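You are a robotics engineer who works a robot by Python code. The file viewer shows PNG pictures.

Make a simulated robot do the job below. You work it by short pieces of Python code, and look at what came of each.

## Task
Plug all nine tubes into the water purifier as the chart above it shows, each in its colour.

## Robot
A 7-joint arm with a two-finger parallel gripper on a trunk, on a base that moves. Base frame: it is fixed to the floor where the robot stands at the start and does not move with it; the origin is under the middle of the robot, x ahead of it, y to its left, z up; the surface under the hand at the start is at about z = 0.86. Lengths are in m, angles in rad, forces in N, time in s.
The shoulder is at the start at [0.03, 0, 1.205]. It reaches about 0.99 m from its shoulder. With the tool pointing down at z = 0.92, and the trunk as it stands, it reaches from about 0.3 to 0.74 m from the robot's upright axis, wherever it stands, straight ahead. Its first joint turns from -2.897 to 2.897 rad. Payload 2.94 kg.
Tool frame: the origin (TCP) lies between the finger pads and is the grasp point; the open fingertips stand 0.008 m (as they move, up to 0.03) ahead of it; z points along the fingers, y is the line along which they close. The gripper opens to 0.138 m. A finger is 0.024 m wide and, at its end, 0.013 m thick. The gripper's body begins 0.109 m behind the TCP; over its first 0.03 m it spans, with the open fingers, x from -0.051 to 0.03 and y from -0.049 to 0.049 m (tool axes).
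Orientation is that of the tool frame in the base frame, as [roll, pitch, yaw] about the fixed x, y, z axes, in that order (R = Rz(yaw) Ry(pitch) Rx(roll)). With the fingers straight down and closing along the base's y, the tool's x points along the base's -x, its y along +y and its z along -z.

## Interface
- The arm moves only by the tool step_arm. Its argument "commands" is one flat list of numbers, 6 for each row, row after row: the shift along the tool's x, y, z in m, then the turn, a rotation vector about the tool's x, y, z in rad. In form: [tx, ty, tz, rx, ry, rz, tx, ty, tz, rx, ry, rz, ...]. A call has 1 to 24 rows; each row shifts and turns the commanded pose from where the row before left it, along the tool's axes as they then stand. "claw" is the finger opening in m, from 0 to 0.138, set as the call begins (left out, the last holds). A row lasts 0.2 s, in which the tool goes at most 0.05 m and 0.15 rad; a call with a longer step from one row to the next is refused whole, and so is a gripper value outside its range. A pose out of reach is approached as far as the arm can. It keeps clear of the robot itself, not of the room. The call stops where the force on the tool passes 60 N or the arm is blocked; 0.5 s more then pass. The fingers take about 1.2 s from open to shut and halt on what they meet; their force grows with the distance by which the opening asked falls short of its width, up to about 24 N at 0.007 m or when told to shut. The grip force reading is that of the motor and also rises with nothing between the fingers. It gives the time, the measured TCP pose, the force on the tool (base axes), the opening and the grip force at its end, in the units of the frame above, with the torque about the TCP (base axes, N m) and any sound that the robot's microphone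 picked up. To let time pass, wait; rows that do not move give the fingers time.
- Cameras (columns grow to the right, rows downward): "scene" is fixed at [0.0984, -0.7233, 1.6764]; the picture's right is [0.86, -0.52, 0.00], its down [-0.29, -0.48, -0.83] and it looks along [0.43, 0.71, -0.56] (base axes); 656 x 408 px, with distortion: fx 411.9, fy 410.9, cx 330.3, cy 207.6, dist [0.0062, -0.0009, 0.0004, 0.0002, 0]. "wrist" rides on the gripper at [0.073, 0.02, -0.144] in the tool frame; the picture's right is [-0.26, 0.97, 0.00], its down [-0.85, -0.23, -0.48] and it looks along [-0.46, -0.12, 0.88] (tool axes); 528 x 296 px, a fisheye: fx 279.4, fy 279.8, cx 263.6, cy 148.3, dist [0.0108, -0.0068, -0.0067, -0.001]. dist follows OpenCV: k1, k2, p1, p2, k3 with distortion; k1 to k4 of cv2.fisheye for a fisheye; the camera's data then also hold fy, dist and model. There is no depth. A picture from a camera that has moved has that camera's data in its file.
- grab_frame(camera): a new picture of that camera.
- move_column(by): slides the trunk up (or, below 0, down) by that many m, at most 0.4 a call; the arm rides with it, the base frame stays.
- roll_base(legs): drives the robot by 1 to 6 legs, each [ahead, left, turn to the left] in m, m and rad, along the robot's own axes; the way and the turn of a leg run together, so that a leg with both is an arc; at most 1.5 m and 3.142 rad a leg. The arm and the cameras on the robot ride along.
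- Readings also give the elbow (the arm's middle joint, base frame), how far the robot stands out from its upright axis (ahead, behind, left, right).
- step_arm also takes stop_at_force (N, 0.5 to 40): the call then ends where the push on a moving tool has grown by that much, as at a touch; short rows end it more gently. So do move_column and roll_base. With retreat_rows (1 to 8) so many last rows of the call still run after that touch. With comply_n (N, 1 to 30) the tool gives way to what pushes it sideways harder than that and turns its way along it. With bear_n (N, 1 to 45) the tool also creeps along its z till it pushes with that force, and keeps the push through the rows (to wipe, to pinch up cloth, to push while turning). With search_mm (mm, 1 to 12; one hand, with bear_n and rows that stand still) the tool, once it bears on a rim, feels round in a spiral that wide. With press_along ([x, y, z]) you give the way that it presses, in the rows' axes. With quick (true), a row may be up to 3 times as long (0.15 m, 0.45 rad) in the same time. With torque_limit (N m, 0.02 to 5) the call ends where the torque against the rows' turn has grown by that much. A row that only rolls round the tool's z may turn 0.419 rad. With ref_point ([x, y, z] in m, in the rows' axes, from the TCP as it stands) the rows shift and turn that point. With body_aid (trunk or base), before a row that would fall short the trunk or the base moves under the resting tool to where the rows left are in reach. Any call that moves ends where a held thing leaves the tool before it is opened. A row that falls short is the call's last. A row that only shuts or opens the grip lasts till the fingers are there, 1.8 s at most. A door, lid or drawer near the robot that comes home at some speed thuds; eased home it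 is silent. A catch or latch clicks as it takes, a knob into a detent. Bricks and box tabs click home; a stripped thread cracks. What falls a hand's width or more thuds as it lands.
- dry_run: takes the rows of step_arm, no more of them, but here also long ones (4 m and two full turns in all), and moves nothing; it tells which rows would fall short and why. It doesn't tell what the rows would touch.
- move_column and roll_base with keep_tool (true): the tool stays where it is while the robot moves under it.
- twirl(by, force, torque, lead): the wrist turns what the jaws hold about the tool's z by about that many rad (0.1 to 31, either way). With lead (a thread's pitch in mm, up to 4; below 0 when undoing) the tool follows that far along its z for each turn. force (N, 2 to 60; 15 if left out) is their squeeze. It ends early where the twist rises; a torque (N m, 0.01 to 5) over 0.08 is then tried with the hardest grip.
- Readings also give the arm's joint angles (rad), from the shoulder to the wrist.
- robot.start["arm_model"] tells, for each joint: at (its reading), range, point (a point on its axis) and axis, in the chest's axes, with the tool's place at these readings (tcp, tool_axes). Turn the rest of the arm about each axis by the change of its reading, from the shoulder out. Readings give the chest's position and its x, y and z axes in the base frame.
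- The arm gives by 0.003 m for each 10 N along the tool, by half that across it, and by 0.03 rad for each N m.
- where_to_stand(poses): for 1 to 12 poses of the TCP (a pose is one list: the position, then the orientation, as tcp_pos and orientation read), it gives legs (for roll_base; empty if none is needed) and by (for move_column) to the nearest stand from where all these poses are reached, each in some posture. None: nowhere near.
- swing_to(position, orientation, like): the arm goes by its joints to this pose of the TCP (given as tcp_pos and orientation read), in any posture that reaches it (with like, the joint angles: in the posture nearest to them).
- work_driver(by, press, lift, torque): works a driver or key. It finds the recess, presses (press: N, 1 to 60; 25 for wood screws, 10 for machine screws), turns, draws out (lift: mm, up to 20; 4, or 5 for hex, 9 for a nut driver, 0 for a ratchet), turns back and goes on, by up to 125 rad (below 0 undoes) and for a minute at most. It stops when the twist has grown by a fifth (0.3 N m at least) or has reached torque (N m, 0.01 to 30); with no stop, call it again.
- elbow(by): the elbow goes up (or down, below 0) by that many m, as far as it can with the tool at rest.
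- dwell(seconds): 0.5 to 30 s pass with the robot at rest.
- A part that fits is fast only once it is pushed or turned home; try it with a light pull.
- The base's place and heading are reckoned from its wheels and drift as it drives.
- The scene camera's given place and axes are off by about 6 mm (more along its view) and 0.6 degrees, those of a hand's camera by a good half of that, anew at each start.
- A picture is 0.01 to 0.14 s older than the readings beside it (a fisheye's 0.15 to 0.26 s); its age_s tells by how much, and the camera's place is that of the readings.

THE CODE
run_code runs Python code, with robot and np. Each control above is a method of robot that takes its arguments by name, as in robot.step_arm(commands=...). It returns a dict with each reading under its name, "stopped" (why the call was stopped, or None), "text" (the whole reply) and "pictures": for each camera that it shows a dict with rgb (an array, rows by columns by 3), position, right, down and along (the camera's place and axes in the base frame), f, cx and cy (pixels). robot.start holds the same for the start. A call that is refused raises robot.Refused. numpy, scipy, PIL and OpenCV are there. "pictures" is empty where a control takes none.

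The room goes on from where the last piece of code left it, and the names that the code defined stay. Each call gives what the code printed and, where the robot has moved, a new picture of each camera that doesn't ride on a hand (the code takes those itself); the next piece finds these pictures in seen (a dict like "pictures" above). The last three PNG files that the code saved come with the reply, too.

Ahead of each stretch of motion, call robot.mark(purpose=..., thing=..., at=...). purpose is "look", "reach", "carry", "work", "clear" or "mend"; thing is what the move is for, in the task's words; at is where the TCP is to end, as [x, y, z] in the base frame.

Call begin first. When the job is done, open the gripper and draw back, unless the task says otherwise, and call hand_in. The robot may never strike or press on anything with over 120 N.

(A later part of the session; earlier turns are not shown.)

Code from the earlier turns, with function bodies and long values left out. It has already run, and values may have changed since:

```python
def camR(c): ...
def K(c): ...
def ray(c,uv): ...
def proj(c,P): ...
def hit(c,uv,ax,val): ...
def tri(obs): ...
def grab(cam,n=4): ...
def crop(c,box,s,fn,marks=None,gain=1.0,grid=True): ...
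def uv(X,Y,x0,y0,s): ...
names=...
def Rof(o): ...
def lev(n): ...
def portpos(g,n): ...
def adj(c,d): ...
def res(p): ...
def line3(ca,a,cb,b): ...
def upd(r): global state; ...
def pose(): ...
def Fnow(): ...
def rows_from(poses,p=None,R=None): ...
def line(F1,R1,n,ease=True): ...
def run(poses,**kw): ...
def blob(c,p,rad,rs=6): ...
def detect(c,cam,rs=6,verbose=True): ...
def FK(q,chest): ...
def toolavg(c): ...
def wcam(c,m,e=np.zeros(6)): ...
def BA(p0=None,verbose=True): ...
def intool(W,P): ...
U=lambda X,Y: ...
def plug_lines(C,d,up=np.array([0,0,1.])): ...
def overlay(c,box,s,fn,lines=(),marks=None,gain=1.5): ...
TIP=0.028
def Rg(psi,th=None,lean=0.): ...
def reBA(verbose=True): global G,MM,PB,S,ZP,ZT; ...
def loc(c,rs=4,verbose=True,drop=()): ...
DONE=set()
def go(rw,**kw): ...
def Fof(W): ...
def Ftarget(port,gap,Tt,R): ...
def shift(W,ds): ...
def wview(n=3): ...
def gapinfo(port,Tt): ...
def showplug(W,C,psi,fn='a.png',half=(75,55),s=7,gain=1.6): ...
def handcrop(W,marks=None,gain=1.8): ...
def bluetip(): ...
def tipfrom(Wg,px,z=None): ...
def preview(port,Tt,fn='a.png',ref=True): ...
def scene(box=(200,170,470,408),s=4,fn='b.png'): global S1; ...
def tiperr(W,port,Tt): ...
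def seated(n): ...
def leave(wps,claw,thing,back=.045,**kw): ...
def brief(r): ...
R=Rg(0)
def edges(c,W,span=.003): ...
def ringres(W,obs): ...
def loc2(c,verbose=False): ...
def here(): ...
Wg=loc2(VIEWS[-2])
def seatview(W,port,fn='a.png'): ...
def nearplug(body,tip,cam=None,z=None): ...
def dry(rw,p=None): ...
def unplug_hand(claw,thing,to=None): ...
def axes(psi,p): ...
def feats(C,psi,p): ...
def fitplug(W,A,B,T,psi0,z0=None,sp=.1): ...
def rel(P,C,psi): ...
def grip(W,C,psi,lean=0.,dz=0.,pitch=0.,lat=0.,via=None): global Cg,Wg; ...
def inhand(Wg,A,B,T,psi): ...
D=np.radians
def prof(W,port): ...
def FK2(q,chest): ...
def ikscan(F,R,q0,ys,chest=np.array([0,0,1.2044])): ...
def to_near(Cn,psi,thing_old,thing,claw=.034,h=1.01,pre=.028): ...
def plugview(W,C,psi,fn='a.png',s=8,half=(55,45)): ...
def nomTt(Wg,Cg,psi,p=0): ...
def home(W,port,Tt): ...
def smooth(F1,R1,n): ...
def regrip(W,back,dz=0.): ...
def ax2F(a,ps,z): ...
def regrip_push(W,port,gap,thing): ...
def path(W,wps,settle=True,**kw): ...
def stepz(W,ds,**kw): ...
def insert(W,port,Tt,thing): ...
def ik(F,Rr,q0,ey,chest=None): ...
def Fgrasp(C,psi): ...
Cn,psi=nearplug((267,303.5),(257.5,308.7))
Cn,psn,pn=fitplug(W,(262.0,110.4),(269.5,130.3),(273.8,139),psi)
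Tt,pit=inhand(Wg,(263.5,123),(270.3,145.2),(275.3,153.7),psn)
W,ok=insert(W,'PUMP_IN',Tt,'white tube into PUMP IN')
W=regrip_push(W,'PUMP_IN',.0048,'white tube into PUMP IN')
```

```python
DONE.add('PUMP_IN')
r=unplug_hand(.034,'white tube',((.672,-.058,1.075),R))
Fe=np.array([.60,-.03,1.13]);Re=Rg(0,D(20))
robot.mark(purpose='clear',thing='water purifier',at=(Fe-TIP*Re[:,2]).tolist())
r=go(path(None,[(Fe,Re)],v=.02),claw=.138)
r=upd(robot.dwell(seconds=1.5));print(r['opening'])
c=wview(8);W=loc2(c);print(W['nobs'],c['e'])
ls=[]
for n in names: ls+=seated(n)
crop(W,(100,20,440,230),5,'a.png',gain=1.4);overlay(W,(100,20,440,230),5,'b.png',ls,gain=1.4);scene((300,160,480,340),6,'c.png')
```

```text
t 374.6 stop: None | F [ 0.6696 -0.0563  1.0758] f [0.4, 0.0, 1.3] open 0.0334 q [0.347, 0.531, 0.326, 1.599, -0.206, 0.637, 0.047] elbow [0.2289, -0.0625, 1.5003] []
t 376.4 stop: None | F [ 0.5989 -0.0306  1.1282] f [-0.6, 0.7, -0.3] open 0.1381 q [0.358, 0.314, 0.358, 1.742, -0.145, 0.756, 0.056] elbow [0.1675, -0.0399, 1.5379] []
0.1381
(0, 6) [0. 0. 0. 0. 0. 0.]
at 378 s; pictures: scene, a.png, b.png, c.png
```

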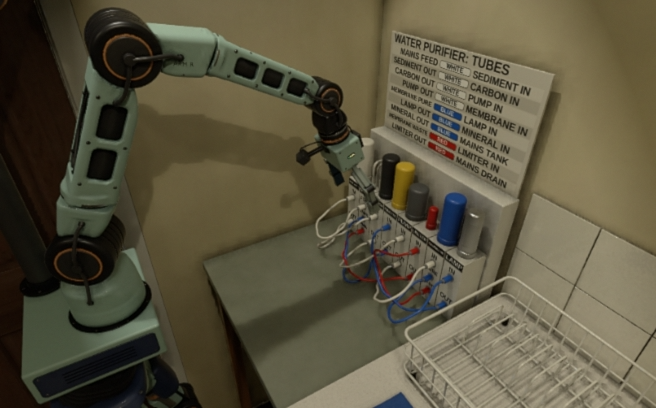

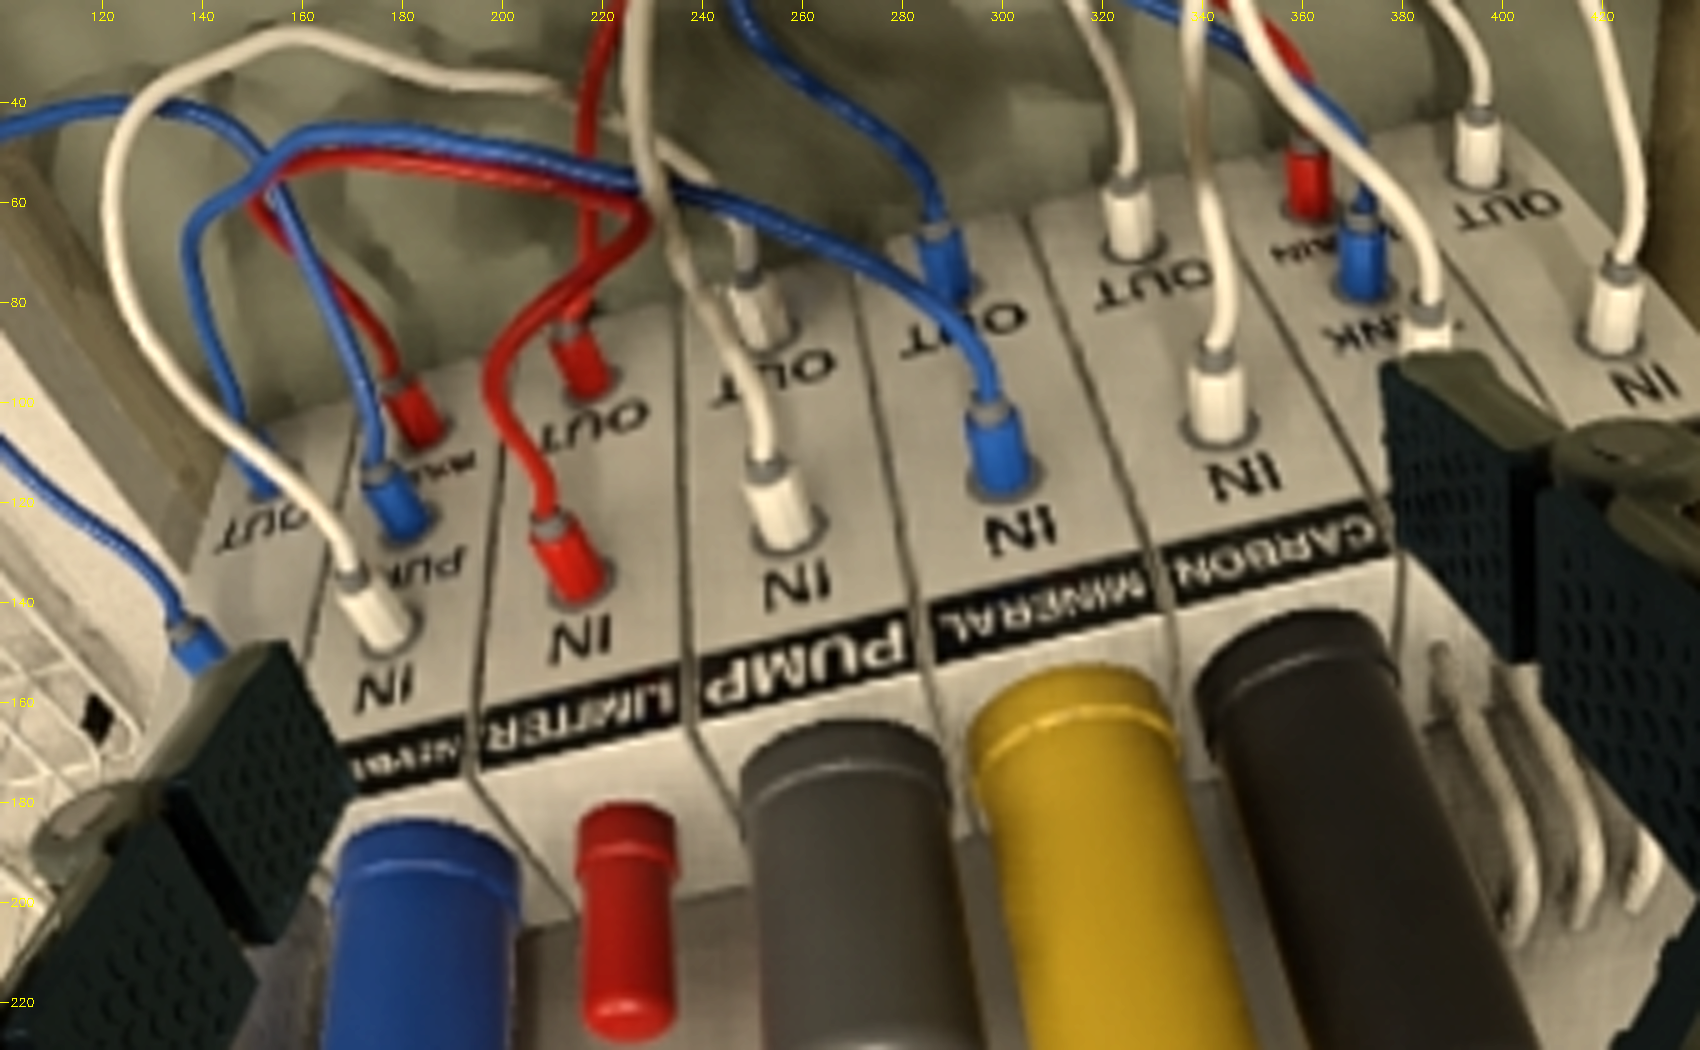

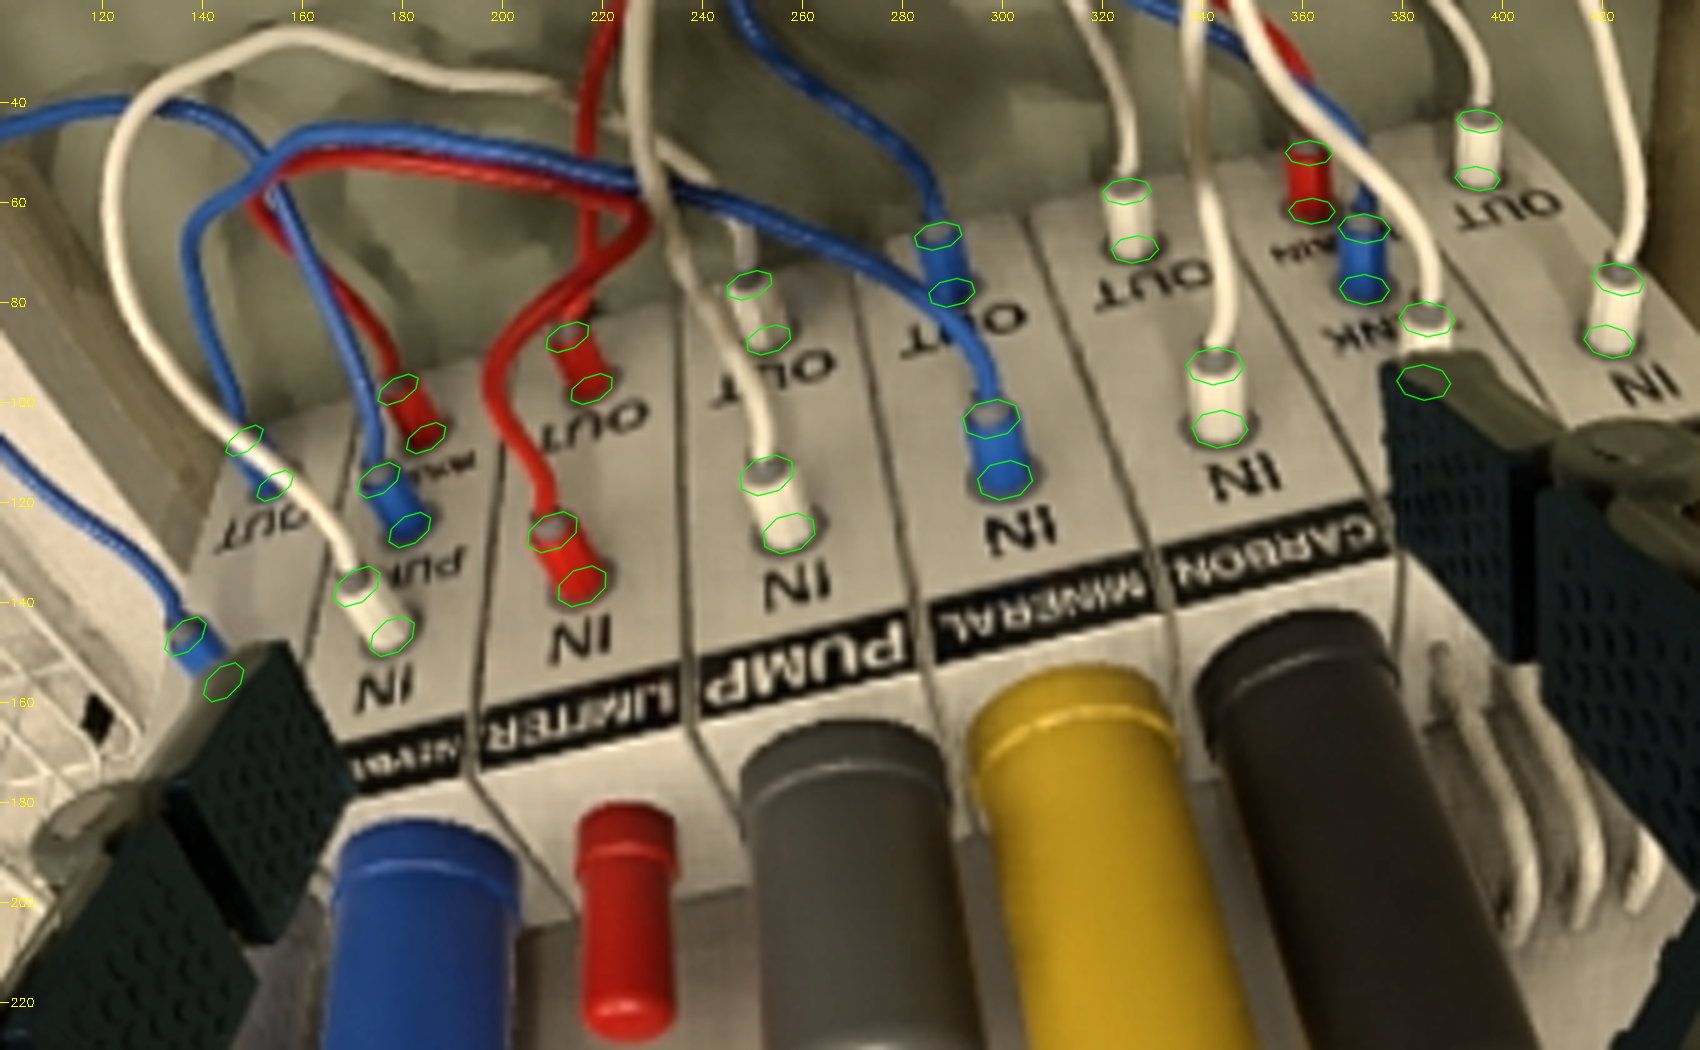

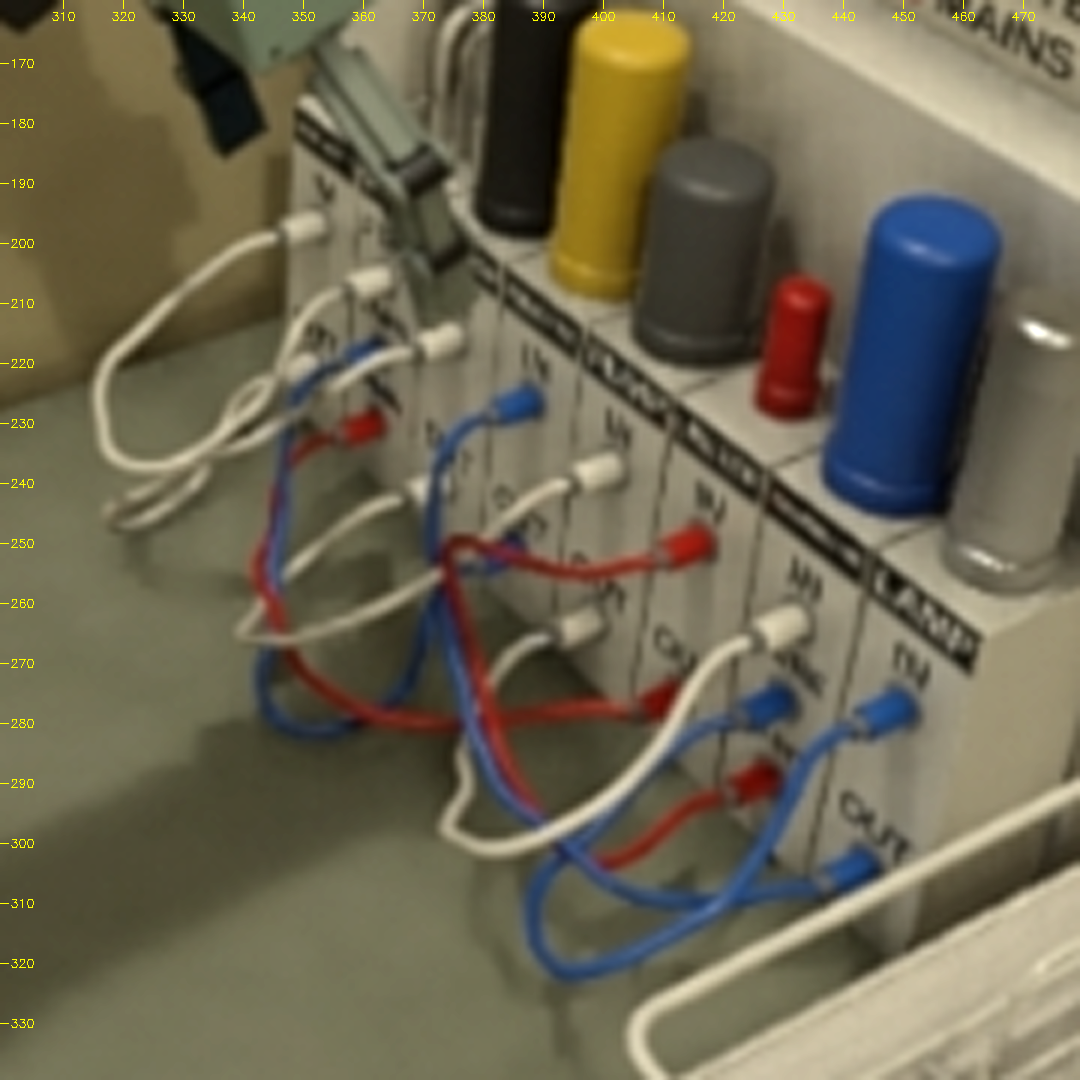

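Request:
hand_in()

```text
Handed in.
```

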